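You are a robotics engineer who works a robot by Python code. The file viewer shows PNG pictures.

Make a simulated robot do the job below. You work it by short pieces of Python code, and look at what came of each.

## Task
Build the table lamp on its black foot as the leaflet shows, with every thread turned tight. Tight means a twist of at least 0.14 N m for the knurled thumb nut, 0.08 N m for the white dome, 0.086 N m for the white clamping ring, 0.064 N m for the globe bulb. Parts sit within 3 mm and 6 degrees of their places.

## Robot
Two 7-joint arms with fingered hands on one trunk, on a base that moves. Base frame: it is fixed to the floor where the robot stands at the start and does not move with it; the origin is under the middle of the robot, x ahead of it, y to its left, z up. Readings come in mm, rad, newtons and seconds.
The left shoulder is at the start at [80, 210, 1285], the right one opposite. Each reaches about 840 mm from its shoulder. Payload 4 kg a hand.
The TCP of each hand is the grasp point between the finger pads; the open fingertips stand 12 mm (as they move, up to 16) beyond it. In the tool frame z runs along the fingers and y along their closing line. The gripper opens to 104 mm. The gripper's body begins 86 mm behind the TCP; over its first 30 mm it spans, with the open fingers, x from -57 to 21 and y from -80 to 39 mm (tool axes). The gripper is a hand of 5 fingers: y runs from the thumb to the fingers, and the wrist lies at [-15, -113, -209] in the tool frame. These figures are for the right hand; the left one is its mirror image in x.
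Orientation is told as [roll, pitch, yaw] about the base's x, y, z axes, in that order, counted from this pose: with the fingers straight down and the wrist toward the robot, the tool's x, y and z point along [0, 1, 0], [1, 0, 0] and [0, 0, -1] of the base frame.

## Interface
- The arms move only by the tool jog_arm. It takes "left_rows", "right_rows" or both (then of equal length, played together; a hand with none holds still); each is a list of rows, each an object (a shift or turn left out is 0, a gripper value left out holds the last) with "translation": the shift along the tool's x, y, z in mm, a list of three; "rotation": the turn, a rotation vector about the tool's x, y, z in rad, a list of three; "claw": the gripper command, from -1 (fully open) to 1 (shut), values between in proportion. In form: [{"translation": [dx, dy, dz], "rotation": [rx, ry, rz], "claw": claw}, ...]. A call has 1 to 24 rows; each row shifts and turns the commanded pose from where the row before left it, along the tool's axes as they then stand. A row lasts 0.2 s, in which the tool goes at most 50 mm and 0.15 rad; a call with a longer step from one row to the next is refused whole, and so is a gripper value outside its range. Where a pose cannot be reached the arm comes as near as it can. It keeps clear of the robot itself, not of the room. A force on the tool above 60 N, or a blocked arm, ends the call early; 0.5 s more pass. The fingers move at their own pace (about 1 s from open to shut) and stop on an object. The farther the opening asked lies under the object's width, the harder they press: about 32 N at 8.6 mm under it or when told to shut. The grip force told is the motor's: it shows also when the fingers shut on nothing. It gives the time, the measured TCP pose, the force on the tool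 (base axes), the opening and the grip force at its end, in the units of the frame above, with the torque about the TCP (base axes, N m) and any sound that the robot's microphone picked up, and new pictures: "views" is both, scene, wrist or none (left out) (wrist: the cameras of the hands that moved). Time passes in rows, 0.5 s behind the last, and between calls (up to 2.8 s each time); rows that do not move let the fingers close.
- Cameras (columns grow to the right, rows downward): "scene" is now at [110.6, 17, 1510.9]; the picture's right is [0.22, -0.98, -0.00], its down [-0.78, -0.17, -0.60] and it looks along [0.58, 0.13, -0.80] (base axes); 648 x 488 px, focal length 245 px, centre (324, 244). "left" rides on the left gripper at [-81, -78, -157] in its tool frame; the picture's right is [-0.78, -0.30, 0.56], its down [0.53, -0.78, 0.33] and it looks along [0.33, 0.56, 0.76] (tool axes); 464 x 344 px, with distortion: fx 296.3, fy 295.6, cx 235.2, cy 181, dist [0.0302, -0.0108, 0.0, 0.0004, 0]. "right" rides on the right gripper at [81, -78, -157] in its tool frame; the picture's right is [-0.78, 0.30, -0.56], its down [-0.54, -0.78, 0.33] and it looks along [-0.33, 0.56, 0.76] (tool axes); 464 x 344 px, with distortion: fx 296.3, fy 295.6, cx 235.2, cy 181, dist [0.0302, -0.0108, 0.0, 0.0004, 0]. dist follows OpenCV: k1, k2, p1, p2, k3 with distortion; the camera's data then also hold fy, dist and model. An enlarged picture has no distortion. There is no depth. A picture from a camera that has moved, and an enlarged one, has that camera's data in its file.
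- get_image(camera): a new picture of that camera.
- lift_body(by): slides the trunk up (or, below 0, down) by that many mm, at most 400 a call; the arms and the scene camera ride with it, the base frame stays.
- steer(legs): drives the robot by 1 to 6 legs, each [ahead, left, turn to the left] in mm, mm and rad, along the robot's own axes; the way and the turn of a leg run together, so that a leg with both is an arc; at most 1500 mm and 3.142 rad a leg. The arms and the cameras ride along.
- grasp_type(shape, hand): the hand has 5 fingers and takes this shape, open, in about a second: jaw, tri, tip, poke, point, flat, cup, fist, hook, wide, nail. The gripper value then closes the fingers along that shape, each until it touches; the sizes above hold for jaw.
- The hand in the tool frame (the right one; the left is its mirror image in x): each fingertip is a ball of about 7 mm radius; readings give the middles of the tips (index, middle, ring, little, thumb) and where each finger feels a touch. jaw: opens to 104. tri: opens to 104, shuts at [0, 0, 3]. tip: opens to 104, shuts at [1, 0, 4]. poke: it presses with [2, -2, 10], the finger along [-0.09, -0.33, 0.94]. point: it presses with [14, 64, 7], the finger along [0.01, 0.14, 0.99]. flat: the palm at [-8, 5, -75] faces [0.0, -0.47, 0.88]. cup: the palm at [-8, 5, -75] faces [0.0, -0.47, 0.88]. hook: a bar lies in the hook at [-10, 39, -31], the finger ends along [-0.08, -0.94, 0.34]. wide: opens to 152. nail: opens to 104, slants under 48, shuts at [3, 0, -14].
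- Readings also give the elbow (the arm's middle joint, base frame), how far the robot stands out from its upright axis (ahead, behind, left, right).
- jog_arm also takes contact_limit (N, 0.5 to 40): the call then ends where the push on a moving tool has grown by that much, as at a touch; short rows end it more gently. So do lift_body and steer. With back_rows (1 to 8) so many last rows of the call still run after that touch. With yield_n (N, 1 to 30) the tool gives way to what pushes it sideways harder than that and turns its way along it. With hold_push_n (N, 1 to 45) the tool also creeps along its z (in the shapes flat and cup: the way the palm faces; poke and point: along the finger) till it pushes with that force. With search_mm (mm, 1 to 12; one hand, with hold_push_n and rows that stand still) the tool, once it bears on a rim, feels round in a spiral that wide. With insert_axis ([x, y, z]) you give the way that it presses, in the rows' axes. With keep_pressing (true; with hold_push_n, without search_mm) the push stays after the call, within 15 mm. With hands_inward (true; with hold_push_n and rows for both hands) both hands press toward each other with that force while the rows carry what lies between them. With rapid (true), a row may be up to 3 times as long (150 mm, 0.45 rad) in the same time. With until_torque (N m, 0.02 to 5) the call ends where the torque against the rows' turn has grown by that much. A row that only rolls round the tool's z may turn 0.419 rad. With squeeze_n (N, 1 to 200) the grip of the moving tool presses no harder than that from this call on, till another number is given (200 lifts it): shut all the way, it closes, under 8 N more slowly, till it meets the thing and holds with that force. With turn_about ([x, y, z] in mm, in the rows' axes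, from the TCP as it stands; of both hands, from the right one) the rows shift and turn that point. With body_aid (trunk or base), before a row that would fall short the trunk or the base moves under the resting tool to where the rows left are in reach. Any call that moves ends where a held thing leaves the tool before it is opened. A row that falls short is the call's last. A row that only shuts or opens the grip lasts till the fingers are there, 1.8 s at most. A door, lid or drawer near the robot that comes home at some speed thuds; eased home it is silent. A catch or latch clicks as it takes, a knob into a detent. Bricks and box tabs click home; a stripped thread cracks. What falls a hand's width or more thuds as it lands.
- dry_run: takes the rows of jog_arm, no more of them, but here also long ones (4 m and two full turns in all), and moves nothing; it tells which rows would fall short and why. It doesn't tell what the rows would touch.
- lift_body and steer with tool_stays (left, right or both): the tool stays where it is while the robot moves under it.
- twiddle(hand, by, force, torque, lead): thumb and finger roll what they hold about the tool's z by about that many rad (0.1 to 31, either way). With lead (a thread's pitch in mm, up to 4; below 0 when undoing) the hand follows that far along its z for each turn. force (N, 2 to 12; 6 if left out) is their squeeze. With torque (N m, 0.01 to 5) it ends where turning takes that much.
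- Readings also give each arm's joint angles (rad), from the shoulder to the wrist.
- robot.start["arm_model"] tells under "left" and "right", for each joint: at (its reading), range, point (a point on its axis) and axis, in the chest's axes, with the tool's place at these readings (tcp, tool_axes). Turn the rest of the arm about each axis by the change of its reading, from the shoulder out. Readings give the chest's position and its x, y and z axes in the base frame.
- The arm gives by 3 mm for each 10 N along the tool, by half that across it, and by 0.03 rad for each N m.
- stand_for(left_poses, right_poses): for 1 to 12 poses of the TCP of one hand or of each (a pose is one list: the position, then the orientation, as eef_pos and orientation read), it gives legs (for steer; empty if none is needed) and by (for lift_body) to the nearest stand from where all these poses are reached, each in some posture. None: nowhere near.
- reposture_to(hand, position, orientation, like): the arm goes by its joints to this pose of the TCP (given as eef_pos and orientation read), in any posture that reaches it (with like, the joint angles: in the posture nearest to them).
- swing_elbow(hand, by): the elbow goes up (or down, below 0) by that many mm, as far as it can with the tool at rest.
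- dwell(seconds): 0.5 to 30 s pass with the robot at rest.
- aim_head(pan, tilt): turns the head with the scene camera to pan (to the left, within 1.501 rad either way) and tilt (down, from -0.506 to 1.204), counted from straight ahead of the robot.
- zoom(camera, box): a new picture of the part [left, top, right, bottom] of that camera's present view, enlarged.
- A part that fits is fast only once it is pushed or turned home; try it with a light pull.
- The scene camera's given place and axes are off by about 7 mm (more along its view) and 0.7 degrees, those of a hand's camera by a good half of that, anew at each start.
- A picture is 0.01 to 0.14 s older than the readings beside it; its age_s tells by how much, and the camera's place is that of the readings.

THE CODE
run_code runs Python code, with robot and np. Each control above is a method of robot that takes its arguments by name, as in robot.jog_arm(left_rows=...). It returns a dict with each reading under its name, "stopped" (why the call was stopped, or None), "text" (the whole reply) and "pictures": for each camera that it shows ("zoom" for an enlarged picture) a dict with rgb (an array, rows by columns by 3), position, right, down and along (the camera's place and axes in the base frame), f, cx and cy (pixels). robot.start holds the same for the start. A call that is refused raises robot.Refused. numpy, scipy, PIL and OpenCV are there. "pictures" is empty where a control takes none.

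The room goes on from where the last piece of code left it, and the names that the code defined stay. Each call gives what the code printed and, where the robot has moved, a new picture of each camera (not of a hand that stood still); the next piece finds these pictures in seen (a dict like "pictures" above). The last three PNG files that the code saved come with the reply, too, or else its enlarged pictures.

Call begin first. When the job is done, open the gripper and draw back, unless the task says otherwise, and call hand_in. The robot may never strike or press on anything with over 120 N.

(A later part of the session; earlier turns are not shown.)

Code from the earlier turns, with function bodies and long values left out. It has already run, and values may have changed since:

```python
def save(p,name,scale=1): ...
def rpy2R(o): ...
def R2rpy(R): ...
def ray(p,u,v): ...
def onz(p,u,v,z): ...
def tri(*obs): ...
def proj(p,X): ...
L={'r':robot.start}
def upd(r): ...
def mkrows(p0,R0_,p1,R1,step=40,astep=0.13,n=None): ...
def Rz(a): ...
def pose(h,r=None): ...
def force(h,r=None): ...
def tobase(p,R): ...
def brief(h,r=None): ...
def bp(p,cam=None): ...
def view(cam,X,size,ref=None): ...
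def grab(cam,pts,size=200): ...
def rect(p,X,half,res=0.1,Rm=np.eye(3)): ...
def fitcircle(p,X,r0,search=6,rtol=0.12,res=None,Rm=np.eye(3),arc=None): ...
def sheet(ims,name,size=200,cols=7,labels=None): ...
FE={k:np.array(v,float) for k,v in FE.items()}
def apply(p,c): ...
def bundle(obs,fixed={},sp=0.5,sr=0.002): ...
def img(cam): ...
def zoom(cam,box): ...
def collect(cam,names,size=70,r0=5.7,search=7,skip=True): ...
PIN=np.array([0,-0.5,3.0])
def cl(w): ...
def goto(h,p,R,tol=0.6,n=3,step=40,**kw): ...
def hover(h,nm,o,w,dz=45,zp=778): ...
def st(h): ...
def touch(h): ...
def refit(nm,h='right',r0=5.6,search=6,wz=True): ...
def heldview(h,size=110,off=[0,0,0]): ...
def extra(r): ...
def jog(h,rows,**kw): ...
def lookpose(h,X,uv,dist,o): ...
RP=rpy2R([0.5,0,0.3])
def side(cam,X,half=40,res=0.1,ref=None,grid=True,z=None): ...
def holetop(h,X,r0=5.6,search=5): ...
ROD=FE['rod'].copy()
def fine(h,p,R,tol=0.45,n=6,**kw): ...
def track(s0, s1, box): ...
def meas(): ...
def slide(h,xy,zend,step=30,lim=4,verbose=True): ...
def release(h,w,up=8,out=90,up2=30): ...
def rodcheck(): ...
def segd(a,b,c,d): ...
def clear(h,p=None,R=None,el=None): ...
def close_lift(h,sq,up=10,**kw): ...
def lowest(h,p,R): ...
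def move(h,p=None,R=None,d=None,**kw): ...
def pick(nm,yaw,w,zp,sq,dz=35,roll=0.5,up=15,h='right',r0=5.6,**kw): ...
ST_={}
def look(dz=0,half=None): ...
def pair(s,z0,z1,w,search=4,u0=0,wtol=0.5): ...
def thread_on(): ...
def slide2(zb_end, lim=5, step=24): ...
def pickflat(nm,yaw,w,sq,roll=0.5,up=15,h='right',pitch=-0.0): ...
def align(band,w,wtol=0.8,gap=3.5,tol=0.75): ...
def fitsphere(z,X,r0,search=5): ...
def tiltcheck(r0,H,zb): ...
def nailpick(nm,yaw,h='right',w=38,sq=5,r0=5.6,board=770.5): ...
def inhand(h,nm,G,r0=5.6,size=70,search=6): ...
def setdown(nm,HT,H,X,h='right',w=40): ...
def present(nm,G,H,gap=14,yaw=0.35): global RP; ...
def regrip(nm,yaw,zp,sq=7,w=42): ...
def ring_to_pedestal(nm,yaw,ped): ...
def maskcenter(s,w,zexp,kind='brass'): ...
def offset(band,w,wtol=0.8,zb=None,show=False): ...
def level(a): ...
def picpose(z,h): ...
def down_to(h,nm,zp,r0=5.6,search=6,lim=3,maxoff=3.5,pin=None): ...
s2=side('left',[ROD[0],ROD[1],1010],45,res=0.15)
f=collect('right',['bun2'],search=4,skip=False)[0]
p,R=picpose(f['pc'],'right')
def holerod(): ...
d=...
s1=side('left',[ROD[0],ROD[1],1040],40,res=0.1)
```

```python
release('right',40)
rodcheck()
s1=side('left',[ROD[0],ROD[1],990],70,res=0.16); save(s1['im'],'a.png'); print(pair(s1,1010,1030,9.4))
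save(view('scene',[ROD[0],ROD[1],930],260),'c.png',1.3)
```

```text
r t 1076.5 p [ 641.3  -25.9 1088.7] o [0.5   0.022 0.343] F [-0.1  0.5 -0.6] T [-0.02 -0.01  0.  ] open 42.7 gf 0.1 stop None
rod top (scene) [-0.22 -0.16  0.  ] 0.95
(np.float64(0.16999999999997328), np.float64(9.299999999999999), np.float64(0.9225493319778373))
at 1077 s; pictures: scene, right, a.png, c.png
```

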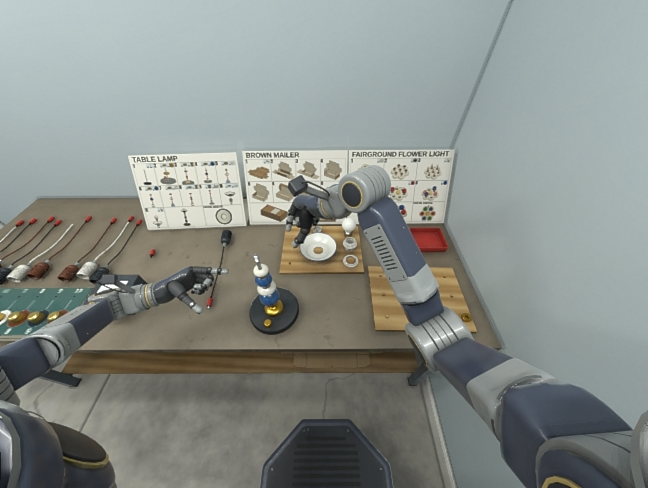

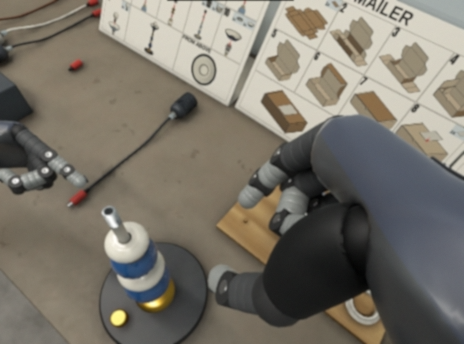

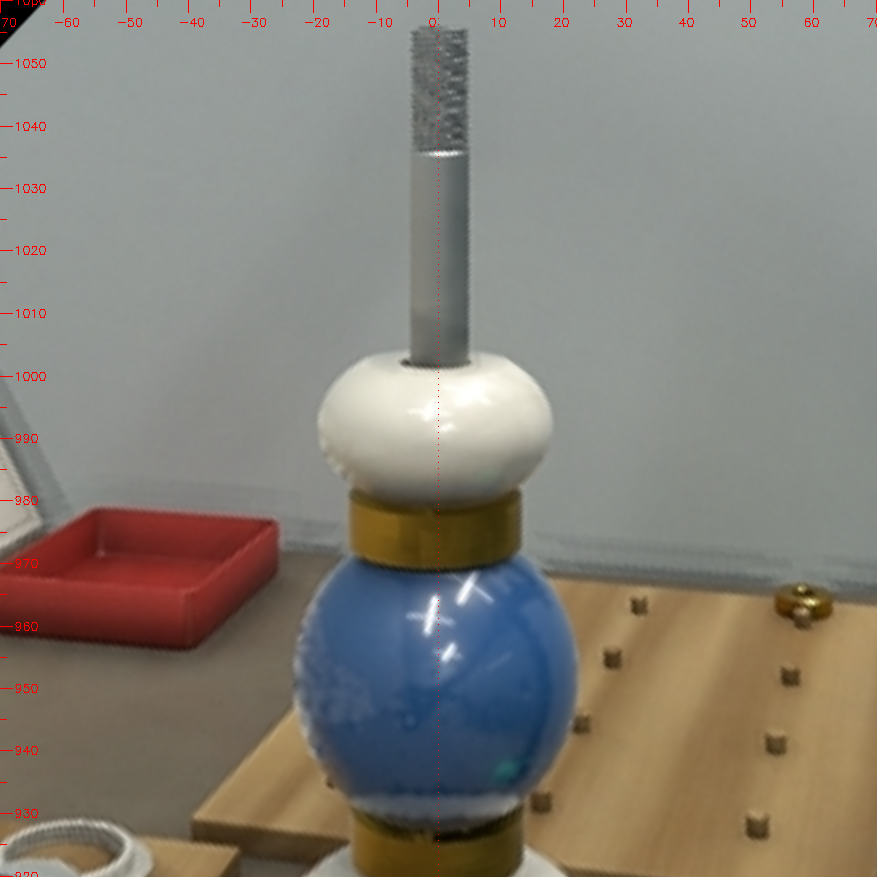

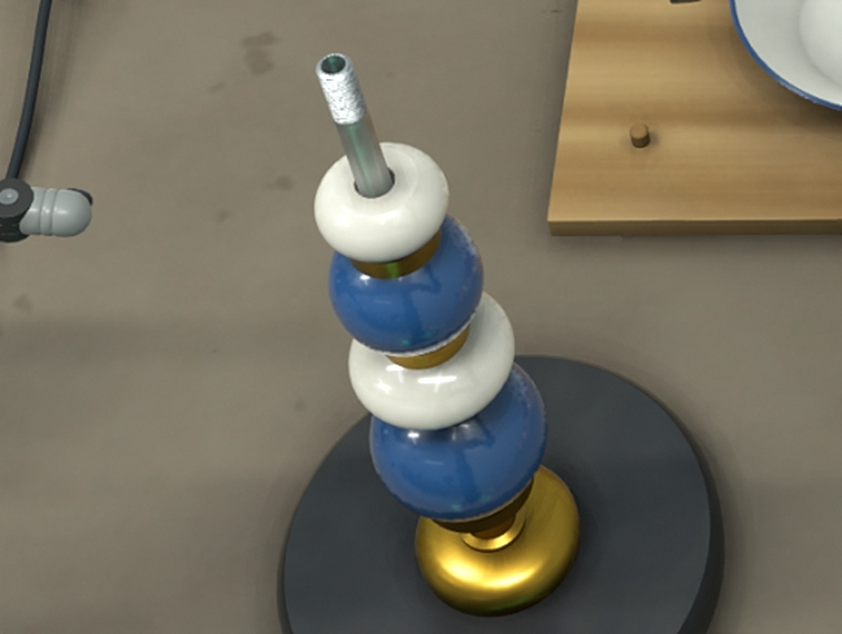

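```python
move('right',p=[600,-300,950],R=[0.2,0,-0.2],quiet=True)
FE['ring4']=np.array([566.2,-547.6,779.8])
if ring_to_pedestal('ring4',-0.2,'spool2'):
    move('right',p=[740,-458,850],R=[0.5,0,-0.5],step=15)
    refit('ring4'); print(FE['ring4'])
    save(view('right',FE['ring4'],100),'b.png',1.3)
```

```text
seen ring4 [0.2 0.5 0. ] r 5.42 sc 0.92
r t 1091.0 p [ 564.6 -549.9  765.4] o [ 0.001 -0.001 -0.206] F [ 0.6 -0.2  1.1] T [ 0.01 -0.03 -0.03] open 40.0 gf 0.1 stop stopped in row 6 (right hand): the force on the tool changed by as much as was asked; the commanded pose now lies on the row's line, as far along as the tool got
   touch [[4.5, 22.8, -5.6], None, None, None, None] tips [1.2, 27.3, -12.9] [1.1, -26.6, -15.1]
r t 1092.8 p [ 564.2 -550.   764.9] o [ 0.001 -0.001 -0.204] F [-1.1  0.5  3.1] T [ 0.01 -0.05  0.02] open 22.3 gf 4.9 stop None
   touch [[4.4, 12.6, -11.8], None, None, None, [1.6, -14.3, -14.9]] tips [3.0, 18.3, -14.0] [2.6, -20.0, -15.3]
r t 1094.6 p [ 565.1 -549.8  776.8] o [ 0.001  0.001 -0.204] F [-0.9 -0.6  0. ] T [-0.02 -0.04  0.  ] open 21.9 gf 5.0 stop None
   touch [[3.7, 13.8, -13.0], None, None, None, [2.2, -13.3, -13.7]] tips [3.6, 18.1, -13.5] [2.6, -20.0, -15.3]
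r t 1096.1 p [ 565.2 -549.7  776.7] o [ 0.001  0.001 -0.204] F [ 1.2 -0.   0.3] T [0.01 0.   0.01] open 22.4 gf 5.7 stop None
   in hand [-2.9 -1.3  0. ] r 5.87 sc 0.90
[  3.704  -1.239 -15.652]
r t 1101.8 p [ 741.6 -464.3  796.6] o [ 0.003 -0.002 -0.194] F [-0.1 -0.5  0.7] T [ 0.    0.01 -0.04] open 22.5 gf 4.8 stop None
   touch [[1.8, 12.9, -11.5], None, None, None, [0.6, -14.1, -15.3]] tips [1.7, 18.0, -14.6] [1.3, -19.7, -15.1]
r t 1103.9 p [ 742.3 -465.3  791.5] o [ 0.003 -0.002 -0.194] F [ 0.5 -0.2 -0.3] T [0.03 0.04 0.  ] open 22.6 gf 4.9 stop stopped in row 8 (right hand): the force on the tool changed by as much as was asked; the commanded pose now lies on the row's line, as far along as the tool got
   touch [[2.2, 12.5, -13.2], None, None, None, [2.3, -14.4, -14.8]] tips [1.7, 18.0, -14.6] [1.8, -19.9, -14.6]
   z vs plan 1.2
r t 1109.9 p [ 739.2 -458.   850. ] o [ 0.493  0.004 -0.51 ] F [ 0.2  0.7 -0.4] T [-0.01  0.02 -0.02] open 95.1 gf 0.2 stop None
   ring4 right [-1.  -2.5  0. ] r 5.56 sc 0.96
   ring4 scene [-1.1 -3.2  0. ] r 5.34 sc 0.65
[ 741.684 -461.034  805.922]
at 1114 s; pictures: scene, right, b.png
```

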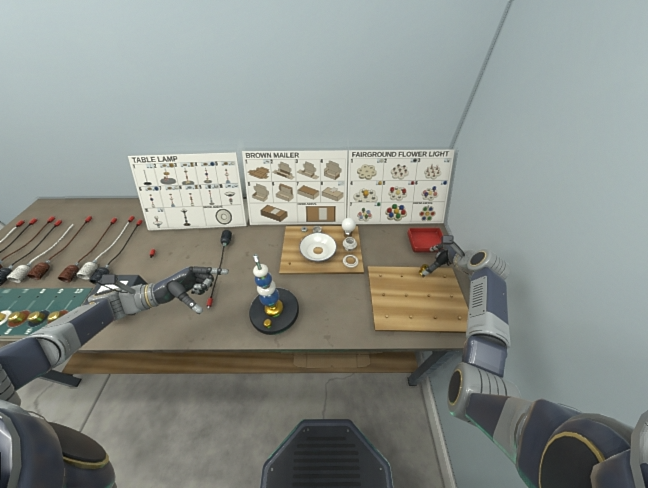

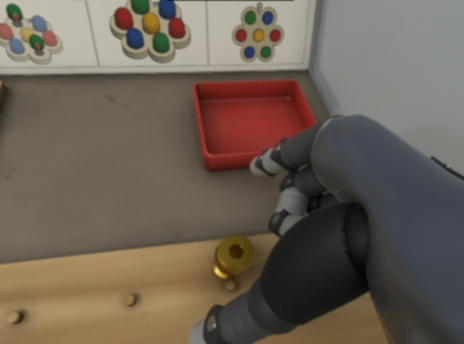

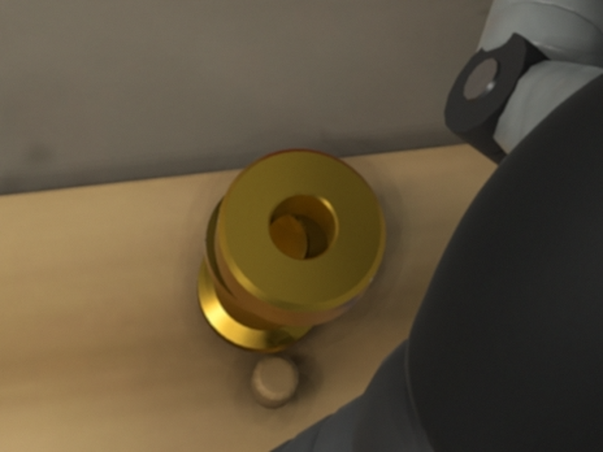

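```python
def past_step(zend=1028):
    off=(pose('right')[1]@ST_['HT'])[2]-ST_['H']
    for k,c in enumerate([(0,0),(0,-0.8),(0.8,0.4),(-1.2,0.8),(0.4,0.8)]):
        dz=zend-(pose('right')[0][2]+off)
        if k: move('right',d=[c[0],c[1],1.5],quiet=True); dz-=1.5
        r=move('right',d=[0,0,dz],step=2,contact_limit=2)
        if not r['stopped']: return True
    return False
G=regrip('ring4',-0.5,803.3)
if G is not None and L['r']['right_opening']>20:
    ST_['stack']=1002
    s=present('ring4',G,10)
    if align(None,26.8) and thread_on() and past_step():
        ok=slide2(1002.3); print(ok)
save(heldview('right',110),'b.png',1.3)
```

```text
seen ring4 [-0.1 -0.9  0. ] r 5.57 sc 0.97
   left over [ 0.7 -0.2 -0.2] sc 0.94
r t 1120.6 p [ 740.2 -461.   807.1] o [ 0.506 -0.002 -0.499] F [ 0.8 -0.5 -1.1] T [-0.   -0.01  0.  ] open 44.0 gf 0.0 stop None
   touch None tips [1.0, 28.6, 4.1] [0.0, -30.5, 3.4]
r t 1122.3 p [ 740.1 -460.9  806.9] o [ 0.505 -0.002 -0.497] F [-0.1  1.4 -0.6] T [-0.01 -0.03  0.02] open 25.0 gf 6.9 stop None
   touch [[-0.7, 15.5, 2.8], None, None, None, [-0.4, -12.8, 3.1]] tips [-0.2, 18.8, 3.8] [0.2, -17.5, 3.0]
r t 1124.1 p [ 741.1 -461.   819.7] o [ 0.505 -0.002 -0.497] F [ 0.5 -0.3 -0.7] T [ 0.01 -0.    0.03] open 23.1 gf 7.1 stop None
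   touch [[-1.2, 15.2, 2.8], None, None, None, [-0.9, -13.7, 3.2]] tips [-0.2, 18.8, 3.8] [0.2, -17.5, 3.0]
r t 1125.6 p [ 741.  -460.9  819.4] o [ 0.505 -0.002 -0.497] F [-0.5  0.3  0.1] T [-0.03  0.   -0.01] open 23.1 gf 6.6 stop None
   in hand [-1.8 -0.1  0. ] r 5.54 sc 0.92
r t 1134.7 p [ 606.3   62.6 1076.9] o [0.503 0.004 0.353] F [ 0.7 -0.3  0. ] T [0.03 0.02 0.02] open 23.9 gf 6.8 stop None
   touch [[-1.3, 14.4, 3.1], None, None, None, [-0.4, -13.5, 3.3]] tips [-0.2, 18.8, 3.8] [-1.8, -18.5, 2.9]
   by reading: top-rod [-0.6   0.64] bottom z 1068.5
   right: top-rod [0.79 1.05] lateral 0.70 along [-0.36  0.93] r 5.67 sc 0.94
   scene: top-rod [-0.03 -0.07] lateral -0.05 along [-0.4   0.91] r 5.03 sc 0.57
   off [1.36 0.52] | left -1.41 (w 26.4 c 1.00) scene 0.58 (c 0.59 0.82) right -0.52 (c 0.93 0.46) zb 1066.0
   off [-0.71 -0.91] | left 0.90 (w 26.4 c 1.00) scene 0.54 (c 0.61 0.85) right 5.99 (c 0.93 0.33) zb 1058.6
   off [-1.07 -0.68] | left 1.20 (w 26.4 c 1.00) scene 0.20 (c 0.57 0.85) right 5.90 (c 0.93 0.30) zb 1059.0
   off [0.18 0.58] | left -0.31 (w 26.6 c 1.00) scene -0.46 (c 0.57 0.87) right -1.25 (c 0.93 0.32) zb 1059.3
r t 1138.5 p [ 606.2   62.  1058.2] o [0.506 0.003 0.356] F [-1.3  2.1  1.8] T [-0.02  0.01 -0.02] open 23.3 gf 7.1 stop None
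   touch [[-1.1, 13.9, 3.2], None, None, None, [0.5, -13.7, 3.4]] tips [-0.2, 18.8, 3.8] [0.2, -20.1, 2.2]
r t 1140.6 p [ 606.8   61.6 1045.3] o [0.503 0.005 0.354] F [-1.4  0.8  0.7] T [ 0.    0.01 -0.02] open 23.5 gf 6.6 stop stopped in row 8 (right hand): the force on the tool changed by as much as was asked; the commanded pose now lies on the row's line, as far along as the tool got
r t 1142.1 p [ 606.8   61.1 1045.4] o [0.505 0.004 0.353] F [-1.2  2.   0.9] T [ 0.01 -0.    0.01] open 23.5 gf 6.5 stop stopped in row 3 (right hand): the force on the tool changed by as much as was asked; the commanded pose now lies on the row's line, as far along as the tool got
r t 1143.5 p [ 607.    61.2 1045.3] o [0.502 0.004 0.354] F [-1.2  1.7  1. ] T [ 0.   -0.01 -0.01] open 23.5 gf 6.8 stop stopped in row 3 (right hand): the force on the tool changed by as much as was asked; the commanded pose now lies on the row's line, as far along as the tool got
r t 1145.1 p [ 605.9   63.2 1045. ] o [0.502 0.004 0.354] F [0.3 1.2 0.3] T [-0.05  0.02  0.02] open 23.2 gf 6.8 stop stopped in row 3 (right hand): the force on the tool changed by as much as was asked; the commanded pose now lies on the row's line, as far along as the tool got
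r t 1147.2 p [ 606.3   63.  1037.4] o [0.502 0.006 0.355] F [-0.8  1.  -0.5] T [-0.01 -0.03  0.01] open 22.6 gf 7.2 stop None
r t 1150.3 p [ 605.8   62.5 1011.2] o [0.504 0.002 0.354] F [-0.3 -0.4  1.9] T [0.02 0.05 0.01] open 22.6 gf 7.1 stop stopped in row 6 (right hand): the force on the tool changed by as much as was asked; the commanded pose now lies on the row's line, as far along as the tool got
   1008:[-3, -1, 1]/23 1003:[0, 0, 2]/23
   bottom z 1002.8
   touch [[-0.7, 13.9, 3.4], None, None, None, [-0.4, -14.2, 3.4]] tips [0.0, 18.0, 4.3] [-0.3, -19.0, 3.3]
True
at 1150 s; pictures: scene, right, a.png, b.png
```

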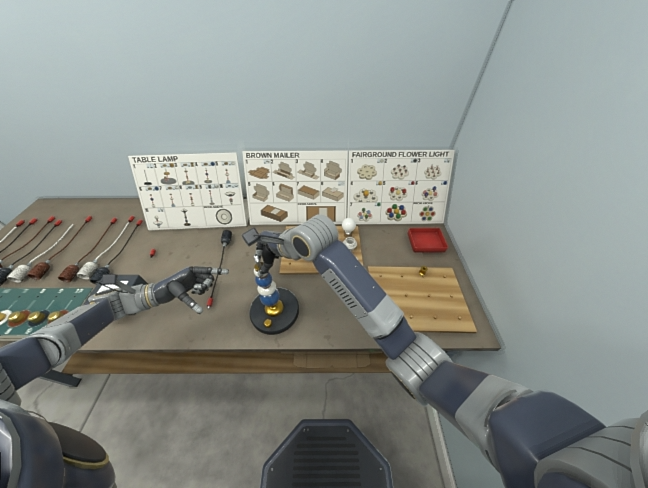

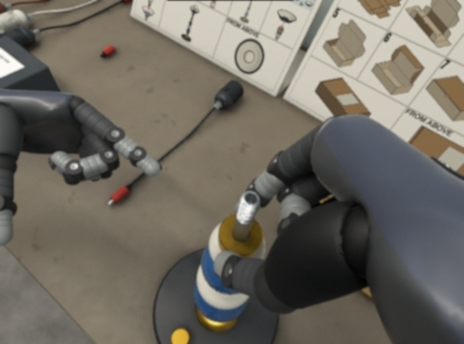

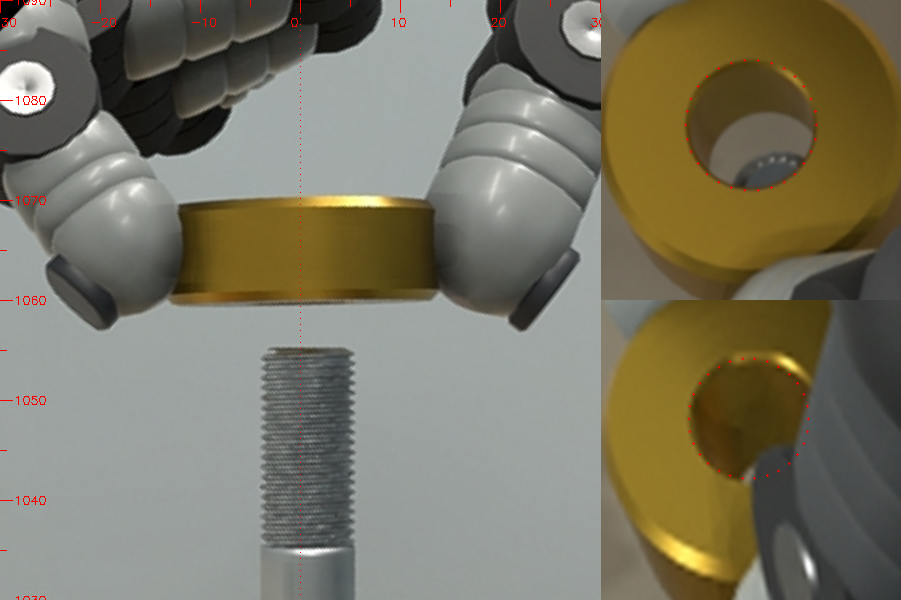

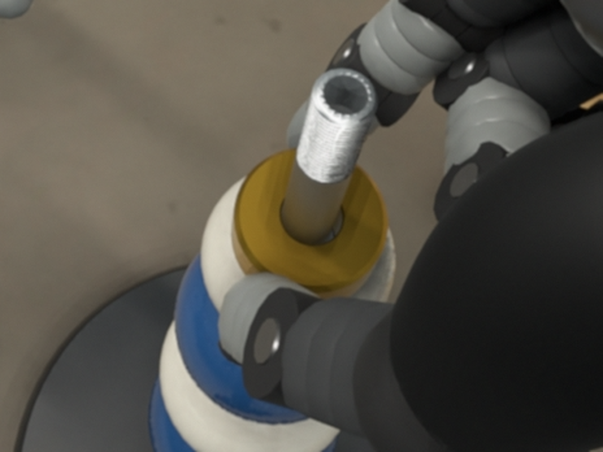

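```python
def past_step(zend=1028):
    off=(pose('right')[1]@ST_['HT'])[2]-ST_['H']
    for k in range(6):
        dz=zend-(pose('right')[0][2]+off)
        r=move('right',d=[0,0,dz],step=2,contact_limit=2)
        if not r['stopped']: return True
        upd(robot.dwell(seconds=0.8)); F=force('right')[0][:2]; c=F/max(np.linalg.norm(F),0.5)*0.9
        move('right',d=[c[0],c[1],1.5],quiet=True)
    return False
release('right',44)
G=pick('spool2',-0.9,36,784.5,8)
save(heldview('right',100),'b.png',1.3)
if G is not None and L['r']['right_opening']>9:
    ST_['stack']=1012
    s=present('spool2',G,26)
    if align(None,23.6) and thread_on() and past_step():
        ok=slide2(1012.3); print(ok)
    save(heldview('right',110),'b.png',1.3)
```

```text
r t 1157.0 p [ 640.1  -26.9 1047.2] o [0.503 0.005 0.353] F [-0.7 -0.2 -0.4] T [-0.01 -0.02 -0.01] open 46.0 gf 0.0 stop None
   seen spool2 [ 0.8 -0.2  0. ] r 5.62 sc 0.93
   left over [-2.5  0.1  4.2] sc 0.93
r t 1167.2 p [ 744.4 -457.8  783.6] o [ 0.5   -0.008 -0.899] F [ 0.2  0.1 -0.7] T [ 0.02 -0.01  0.  ] open 38.9 gf 0.1 stop None
   touch None tips [-0.1, 26.3, 4.1] [-0.8, -26.8, 2.0]
r t 1169.1 p [ 744.3 -457.8  783.4] o [ 0.5   -0.008 -0.899] F [0.5 1.  0.8] T [ 0.02  0.02 -0.04] open 14.7 gf 8.2 stop None
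   touch [[-1.0, 7.9, 2.4], None, None, None, [-0.5, -8.8, 0.8]] tips [1.4, 11.3, 3.0] [-0.6, -13.8, 2.6]
r t 1171.3 p [ 742.7 -458.4  799.4] o [ 0.499 -0.006 -0.9  ] F [-0.3  0.9 -0.6] T [-0.02  0.02  0.  ] open 14.6 gf 8.1 stop None
   touch [[-1.3, 6.9, 1.7], None, None, None, [-0.5, -8.5, 0.7]] tips [1.4, 11.3, 3.0] [-0.6, -13.8, 2.6]
r t 1172.8 p [ 742.8 -458.4  799.2] o [ 0.499 -0.006 -0.9  ] F [-0.1  0.3 -0.1] T [-0.05 -0.01  0.  ] open 14.6 gf 8.1 stop None
   in hand [-0.3 -2.3  0. ] r 5.88 sc 0.89
r t 1174.0 p [ 745.4 -459.   834.5] o [ 0.499 -0.006 -0.9  ] F [ 0.8 -0.2  0.5] T [-0.03  0.01 -0.01] open 0.6 gf 0.1 stop stopped in row 4 (right hand): the held thing left the tool; the commanded pose is now the measured one
r t 1182.2 p [ 603.8   68.1 1080.8] o [0.503 0.003 0.351] F [-0.4 -0.   0. ] T [-0.01  0.   -0.03] open 0.0 gf 8.5 stop None
   touch None tips [2.7, 3.5, 4.8] [-0.7, -6.1, 2.9]
   by reading: top-rod [-1.57  1.4 ] bottom z 1068.3
   right: top-rod [2.3  1.83] lateral 1.04 along [-0.3   0.95] r 4.78 sc 0.32
   scene: top-rod [1.63 5.6 ] lateral 4.45 along [-0.41  0.91] r 5.24 sc 0.32
Traceback (most recent call last):
  File "code106", line 17, in <module>
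    if align(None,23.6) and thread_on() and past_step():
       ~~~~~^^^^^^^^^^^
  File "code76", line 4, in align
    d,ok,zb=offset(band,w,wtol)
            ~~~~~~^^^^^^^^^^^^^
  File "code91", line 17, in offset
    up,ww,zz=maskcenter(s,w,Xt[2]-H); c2=1.0 if abs(ww-w)<1.6 else 0; Xt[2]=zz-0.9+H
             ~~~~~~~~~~^^^^^^^^^^^^^
  File "code91", line 7, in maskcenter
    rows=np.where(m.sum(1)*res>0.75*w)[0]; rb=rows.max()
                                              ~~~~~~~~^^
ValueError: zero-size array to reduction operation maximum which has no identity
at 1182 s; pictures: scene, right, b.png, a.png
```

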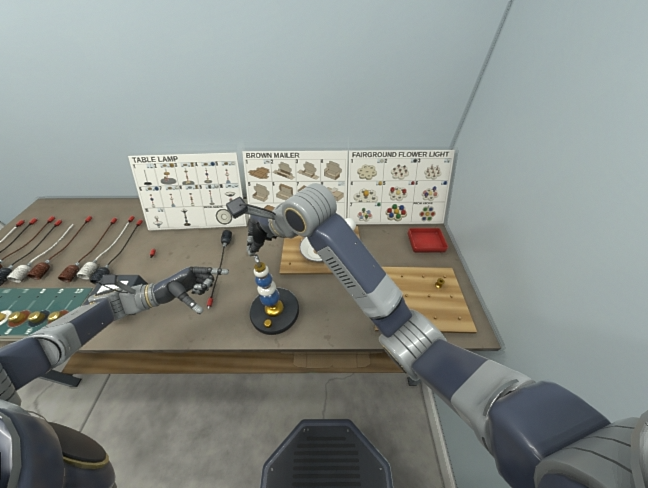

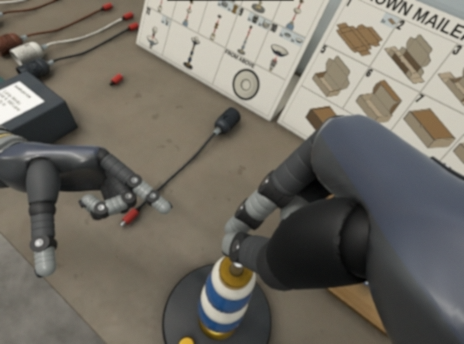

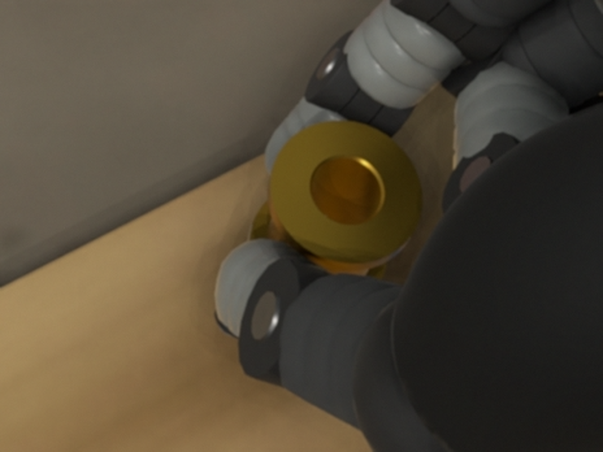

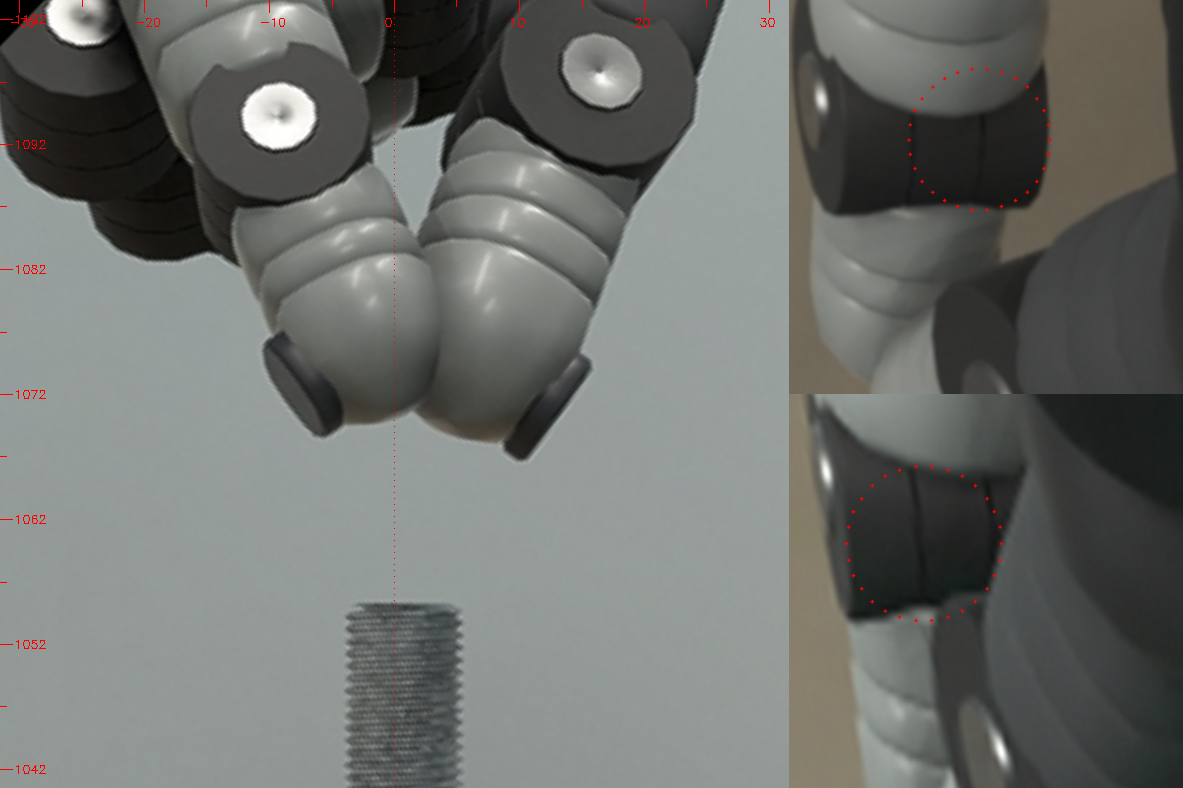

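```python
class Lost(Exception): pass
def jog(h,rows,**kw):
    r=upd(robot.jog_arm(**{h+'_rows':rows},**kw)); extra(r)
    if r['stopped'] and 'left the tool' in r['stopped']: brief(h); raise Lost(r['stopped'])
    return r
jog('right',[{'claw':cl(40)}])
move('right',p=[620,-100,1090],R=RP,quiet=True)
sc=img('scene'); X=onz(sc,439,284,782); print(X)
move('right',p=[X[0]-20,X[1]+10,900],R=[0.3,0,-0.6])
save(view('scene',X,130),'a.png',1.3); save(view('right',X,130),'b.png',1.5)
```

```text
[ 686.584 -498.379  782.   ]
r t 1188.1 p [ 660.6 -487.9  901.2] o [ 0.3    0.002 -0.604] F [0.1 0.3 0.9] T [-0.02  0.03  0.  ] open 39.9 gf 0.0 stop None
at 1188 s; pictures: scene, right, a.png, b.png
```

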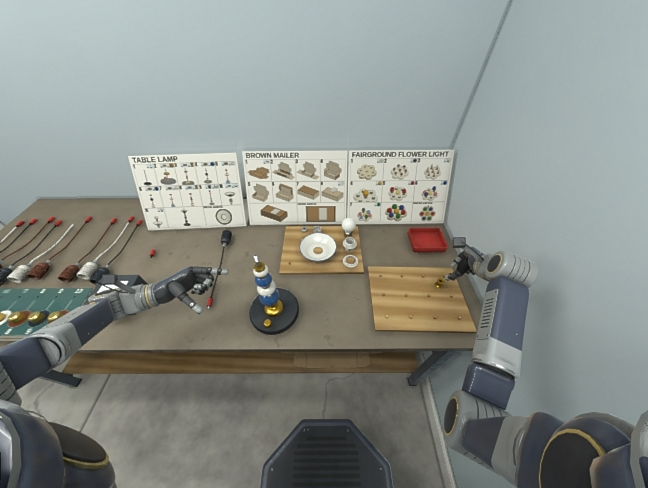

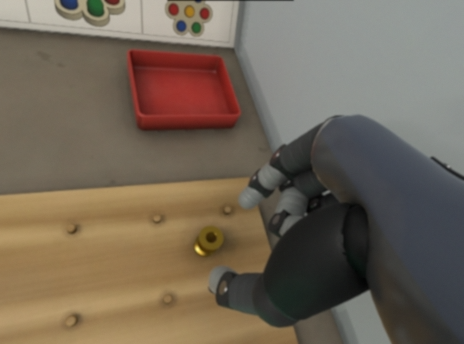

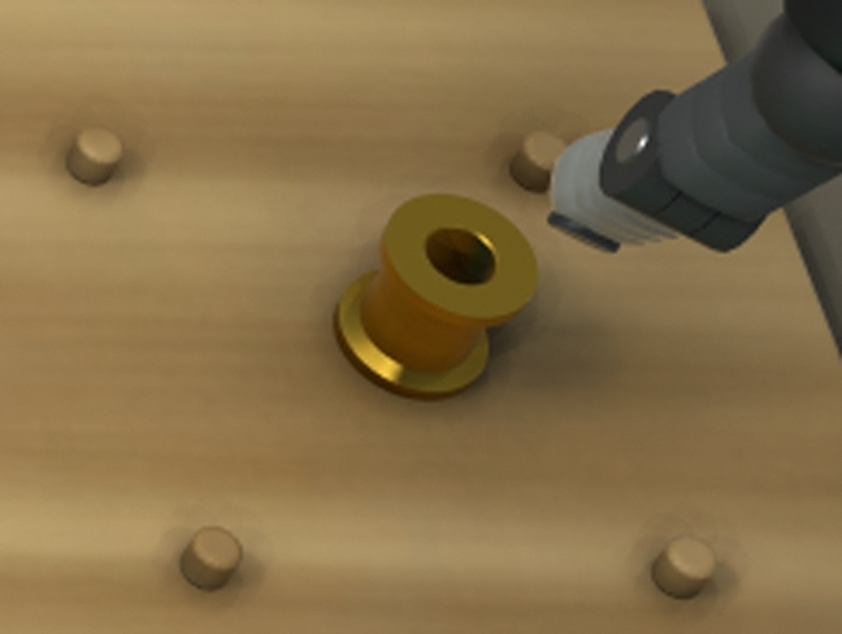

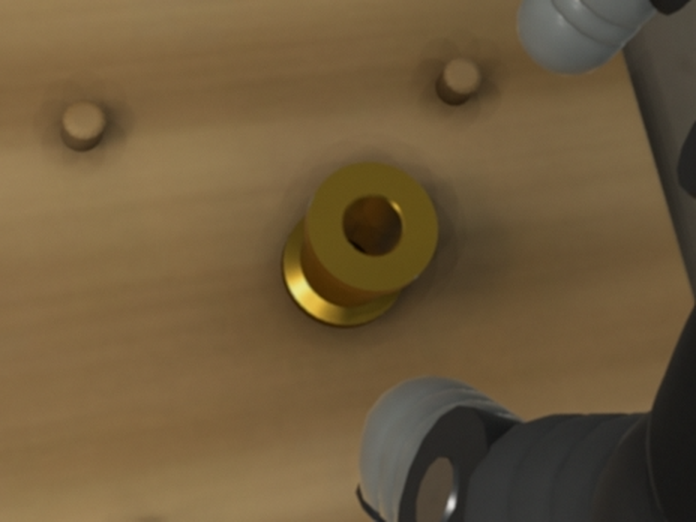

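```python
PIN=np.array([0.7,-0.5,3.0])
def down_to(h,nm,zp,r0=5.6,search=6,lim=3,maxoff=3.5,pin=None,tol=0.75):
    pin=PIN*[1 if h=='right' else -1,1,1] if pin is None else pin
    def err():
        f=collect(h,[nm],search=search,skip=False,r0=r0)[0]
        p,R=picpose(f['pc'],h); p[2]=(p[2]+pose(h)[0][2])/2
        d=np.array([f['X'][0],f['X'][1],zp])-(p+R@pin); a=R[:,1]; l=np.cross([0,0,1.],a)
        return f,d,d@l,d@a
    f,d,_,_=err(); off=f['X']-FE[nm]; print('   seen',nm,off.round(1),'r %.2f sc %.2f'%(f['r'],f['score']))
    if f['score']<0.7 or np.linalg.norm(off)>maxoff:
        print('   NOT AS EXPECTED'); return False
    move(h,d=[d[0],d[1],-3],quiet=True)
    r=move(h,d=[0,0,d[2]+3+1.5],step=4,contact_limit=lim,quiet=True)
    for i in range(7):
        f,d,l,a=err(); print('   left over: across %.1f along %.1f z %.1f sc %.2f'%(l,a,d[2],f['score']))
        if f['score']<0.6 or np.linalg.norm(d)>8: return False
        if abs(l)<tol and abs(a)<1.8 and abs(d[2])<1.3: brief(h); touch(h); return True
        move(h,d=0.7*d,step=2,contact_limit=lim,quiet=True)
    return False
FE['spool2']=np.array([687,-499,795.9]); refit('spool2'); print(FE['spool2'])
G=pick('spool2',-0.45,36,784.5,8)
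save(heldview('right',100),'b.png',1.3)
```

```text
spool2 right [ 1.7 -1.3  0. ] r 5.58 sc 0.96
   spool2 scene [ 2.6 -2.   0. ] r 5.44 sc 0.96
[ 689.164 -500.651  795.9  ]
   seen spool2 [ 0.8 -0.6  0. ] r 5.55 sc 0.96
   left over: across 0.4 along -0.4 z -0.6 sc 0.97
r t 1194.0 p [ 689.7 -502.7  788.3] o [ 0.499 -0.001 -0.45 ] F [ 0.1 -0.4 -0.5] T [ 0.   -0.02 -0.01] open 36.5 gf 0.1 stop None
   touch None tips [-0.1, 26.4, 4.6] [-0.3, -25.8, 3.5]
r t 1195.7 p [ 689.7 -502.7  788.4] o [ 0.499 -0.001 -0.45 ] F [ 0.4 -0.1  0.1] T [-0.04  0.01  0.03] open 14.1 gf 8.1 stop None
   touch [[-0.2, 7.7, 3.7], None, None, None, [-0.9, -11.5, 1.5]] tips [1.4, 10.9, 4.4] [0.4, -17.1, 3.5]
r t 1197.7 p [ 688.7 -499.5  805.7] o [ 0.497 -0.001 -0.45 ] F [-0.3 -0.1 -0.1] T [ 0.02 -0.01  0.  ] open 13.5 gf 8.5 stop None
   touch [[-0.1, 6.8, 3.9], None, None, None, [0.2, -11.7, 1.8]] tips [1.4, 10.9, 4.4] [0.4, -17.1, 3.5]
r t 1199.2 p [ 688.7 -499.8  805.5] o [ 0.499 -0.001 -0.45 ] F [-0.1 -0.2 -0.8] T [0. 0. 0.] open 13.5 gf 8.2 stop None
at 1199 s; pictures: scene, right, b.png
```

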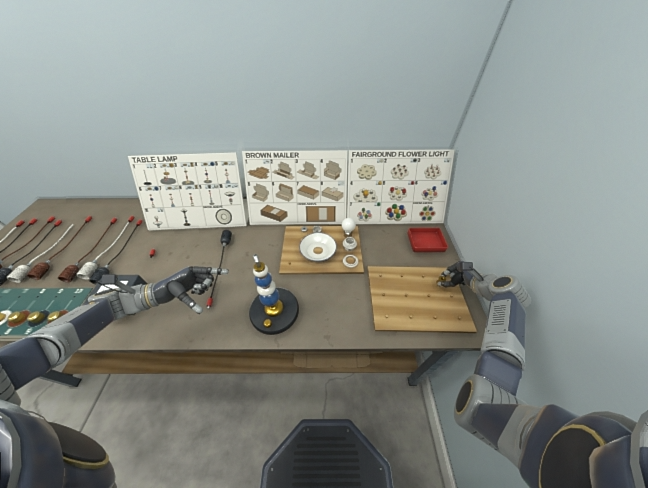

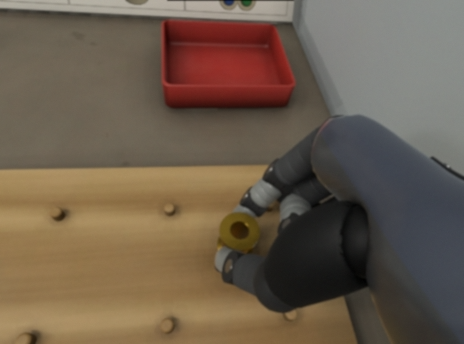

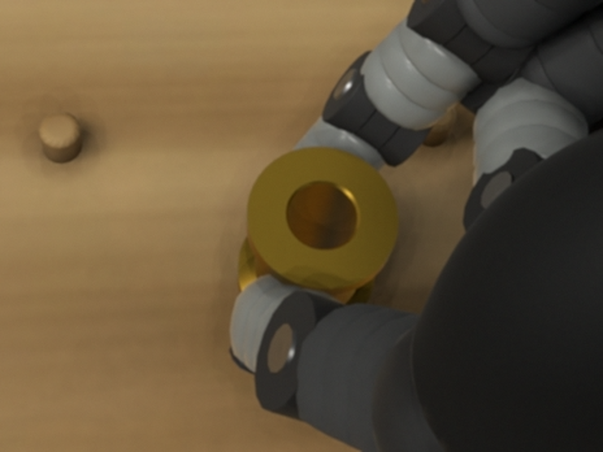

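```python
h1,_=inhand('right','spool2',G); upd(robot.dwell(seconds=4)); h2,_=inhand('right','spool2',G); print((h2-h1).round(2))
if np.linalg.norm((h2-h1)[:2])<0.6:
    ST_['stack']=1012
    s=present('spool2',G,26)
    if align(None,23.6) and thread_on() and past_step():
        ok=slide2(1012.3); print(ok)
    save(heldview('right',110),'b.png',1.3)
```

```text
in hand [-1.2 -1.7  0. ] r 5.67 sc 0.92
   in hand [-0.9 -1.9  0. ] r 5.88 sc 0.92
[0.03 0.38 0.02]
   in hand [-0.9 -1.9  0. ] r 5.88 sc 0.92
r t 1213.2 p [ 608.1   62.7 1086.5] o [0.501 0.    0.35 ] F [-1.   0.5  0.2] T [ 0.02 -0.03  0.02] open 12.5 gf 7.8 stop None
   touch [[-0.1, 8.6, 4.3], None, None, None, [-1.1, -9.8, 2.2]] tips [1.1, 12.7, 4.1] [0.2, -15.5, 2.0]
   by reading: top-rod [-1.36  1.19] bottom z 1070.2
   right: top-rod [-0.05 -0.42] lateral -0.37 along [-0.39  0.92] r 5.62 sc 0.97
   scene: top-rod [ 1.13 -1.17] lateral -1.52 along [-0.41  0.91] r 5.68 sc 0.93
   off [ 1.46 -0.92] | left -1.21 (w 23.0 c 1.00) scene 1.43 (c 0.91 0.83) right 6.36 (c 0.97 0.52) zb 1069.1
   off [ 2.16 -0.22] | left -2.05 (w 23.1 c 1.00) scene 1.07 (c 0.90 0.84) right 6.43 (c 0.97 0.60) zb 1057.8
   off [ 0.21 -0.03] | left -0.20 (w 23.2 c 1.00) scene 0.12 (c 0.92 0.84) right -0.70 (c 0.97 0.45) zb 1058.2
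r t 1216.7 p [ 606.7   61.7 1063. ] o [ 0.501 -0.002  0.35 ] F [-0.   0.2 -0.8] T [ 0.   -0.02  0.01] open 12.5 gf 7.6 stop None
   touch [[0.2, 7.9, 4.0], None, None, None, [-1.9, -10.4, 2.1]] tips [1.1, 12.7, 4.1] [0.2, -15.5, 2.0]
r t 1218.5 p [ 606.9   62.7 1052. ] o [ 0.501 -0.002  0.35 ] F [ 0.4  0.  -1. ] T [-0.01  0.   -0.01] open 12.6 gf 7.9 stop stopped in row 7 (right hand): the force on the tool changed by as much as was asked; the commanded pose now lies on the row's line, as far along as the tool got
r t 1221.3 p [ 608.    64.7 1044.6] o [ 0.501 -0.002  0.35 ] F [ 0.1 -0.4  0. ] T [ 0.   -0.01 -0.04] open 12.4 gf 7.8 stop None
r t 1224.0 p [ 607.5   63.  1028.1] o [ 0.501 -0.002  0.35 ] F [-0.1 -0.   0.6] T [0.02 0.01 0.  ] open 13.1 gf 7.6 stop stopped in row 6 (right hand): the force on the tool changed by as much as was asked; the commanded pose now lies on the row's line, as far along as the tool got
   1018:[1, 0, 1]/12 1012:[0, 0, 1]/13
   bottom z 1011.8
   touch [[0.9, 6.9, 4.0], None, None, None, [-0.8, -11.4, 1.1]] tips [0.9, 11.6, 4.5] [0.9, -16.6, 2.7]
True
at 1224 s; pictures: scene, right, a.png, b.png
```

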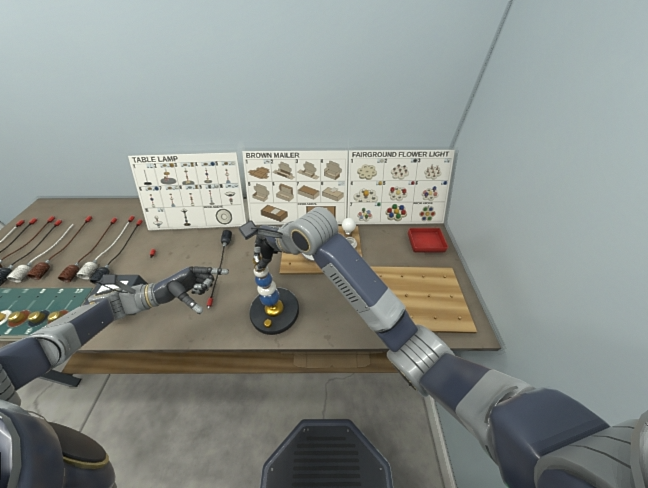

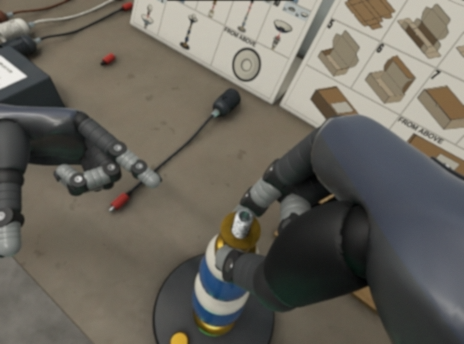

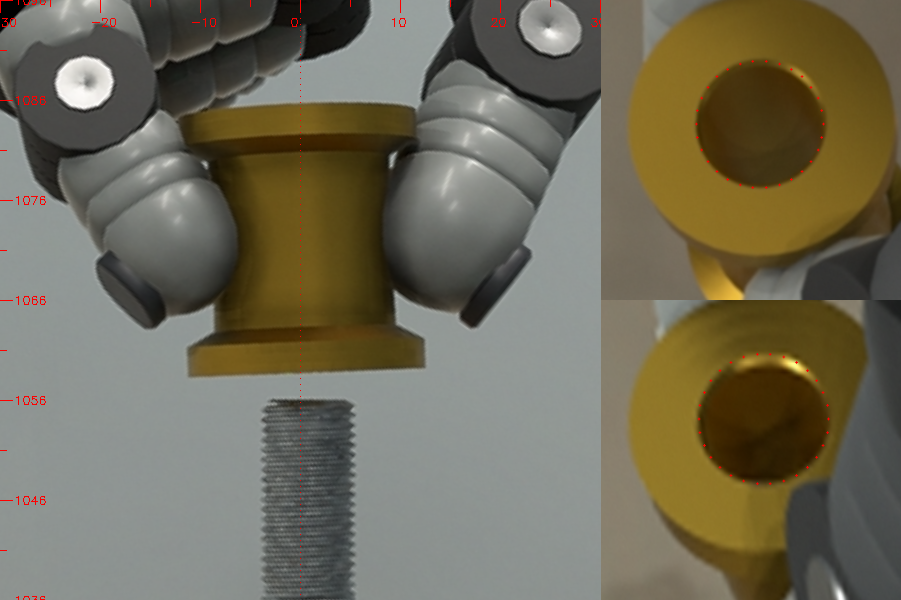

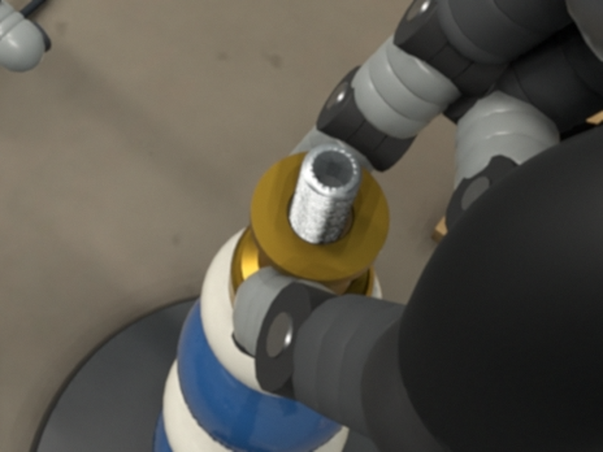

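```python
release('right',40)
s1=side('left',[ROD[0],ROD[1],1030],35,res=0.1); save(s1['im'],'c.png')
move('right',p=[640,-200,1000],R=[0.3,0,-0.2],quiet=True)
jog('right',[{'claw':-1}])
move('right',p=[760,-250,940],R=[0.3,0,0.0]); clear('right')
zr=img('right'); zs=view('scene',[870,-110,790],330)
save(zs,'a.png',1.7)
z1=view('right',[880,-100,790],330,zr); save(z1,'b.png',2.2)
```

```text
r t 1230.9 p [ 640.3  -25.3 1066. ] o [ 0.501 -0.002  0.35 ] F [-0.1 -0.3 -0.3] T [-0.01  0.03  0.  ] open 42.3 gf 0.0 stop None
r t 1239.4 p [ 759.5 -244.1  939.4] o [ 0.304 -0.001 -0.004] F [0.4 0.2 0.5] T [-0.02 -0.    0.02] open 98.3 gf 0.0 stop None
   clr rod: forearm 338 wrist 323 cam 262 palm 331 | elbow [ 357. -357. 1038.] wrist [ 646. -321. 1134.] q [ 0.22  0.67 -0.35  1.2   0.41 -1.14  0.19]
at 1239 s; pictures: scene, right, c.png, a.png, b.png
```

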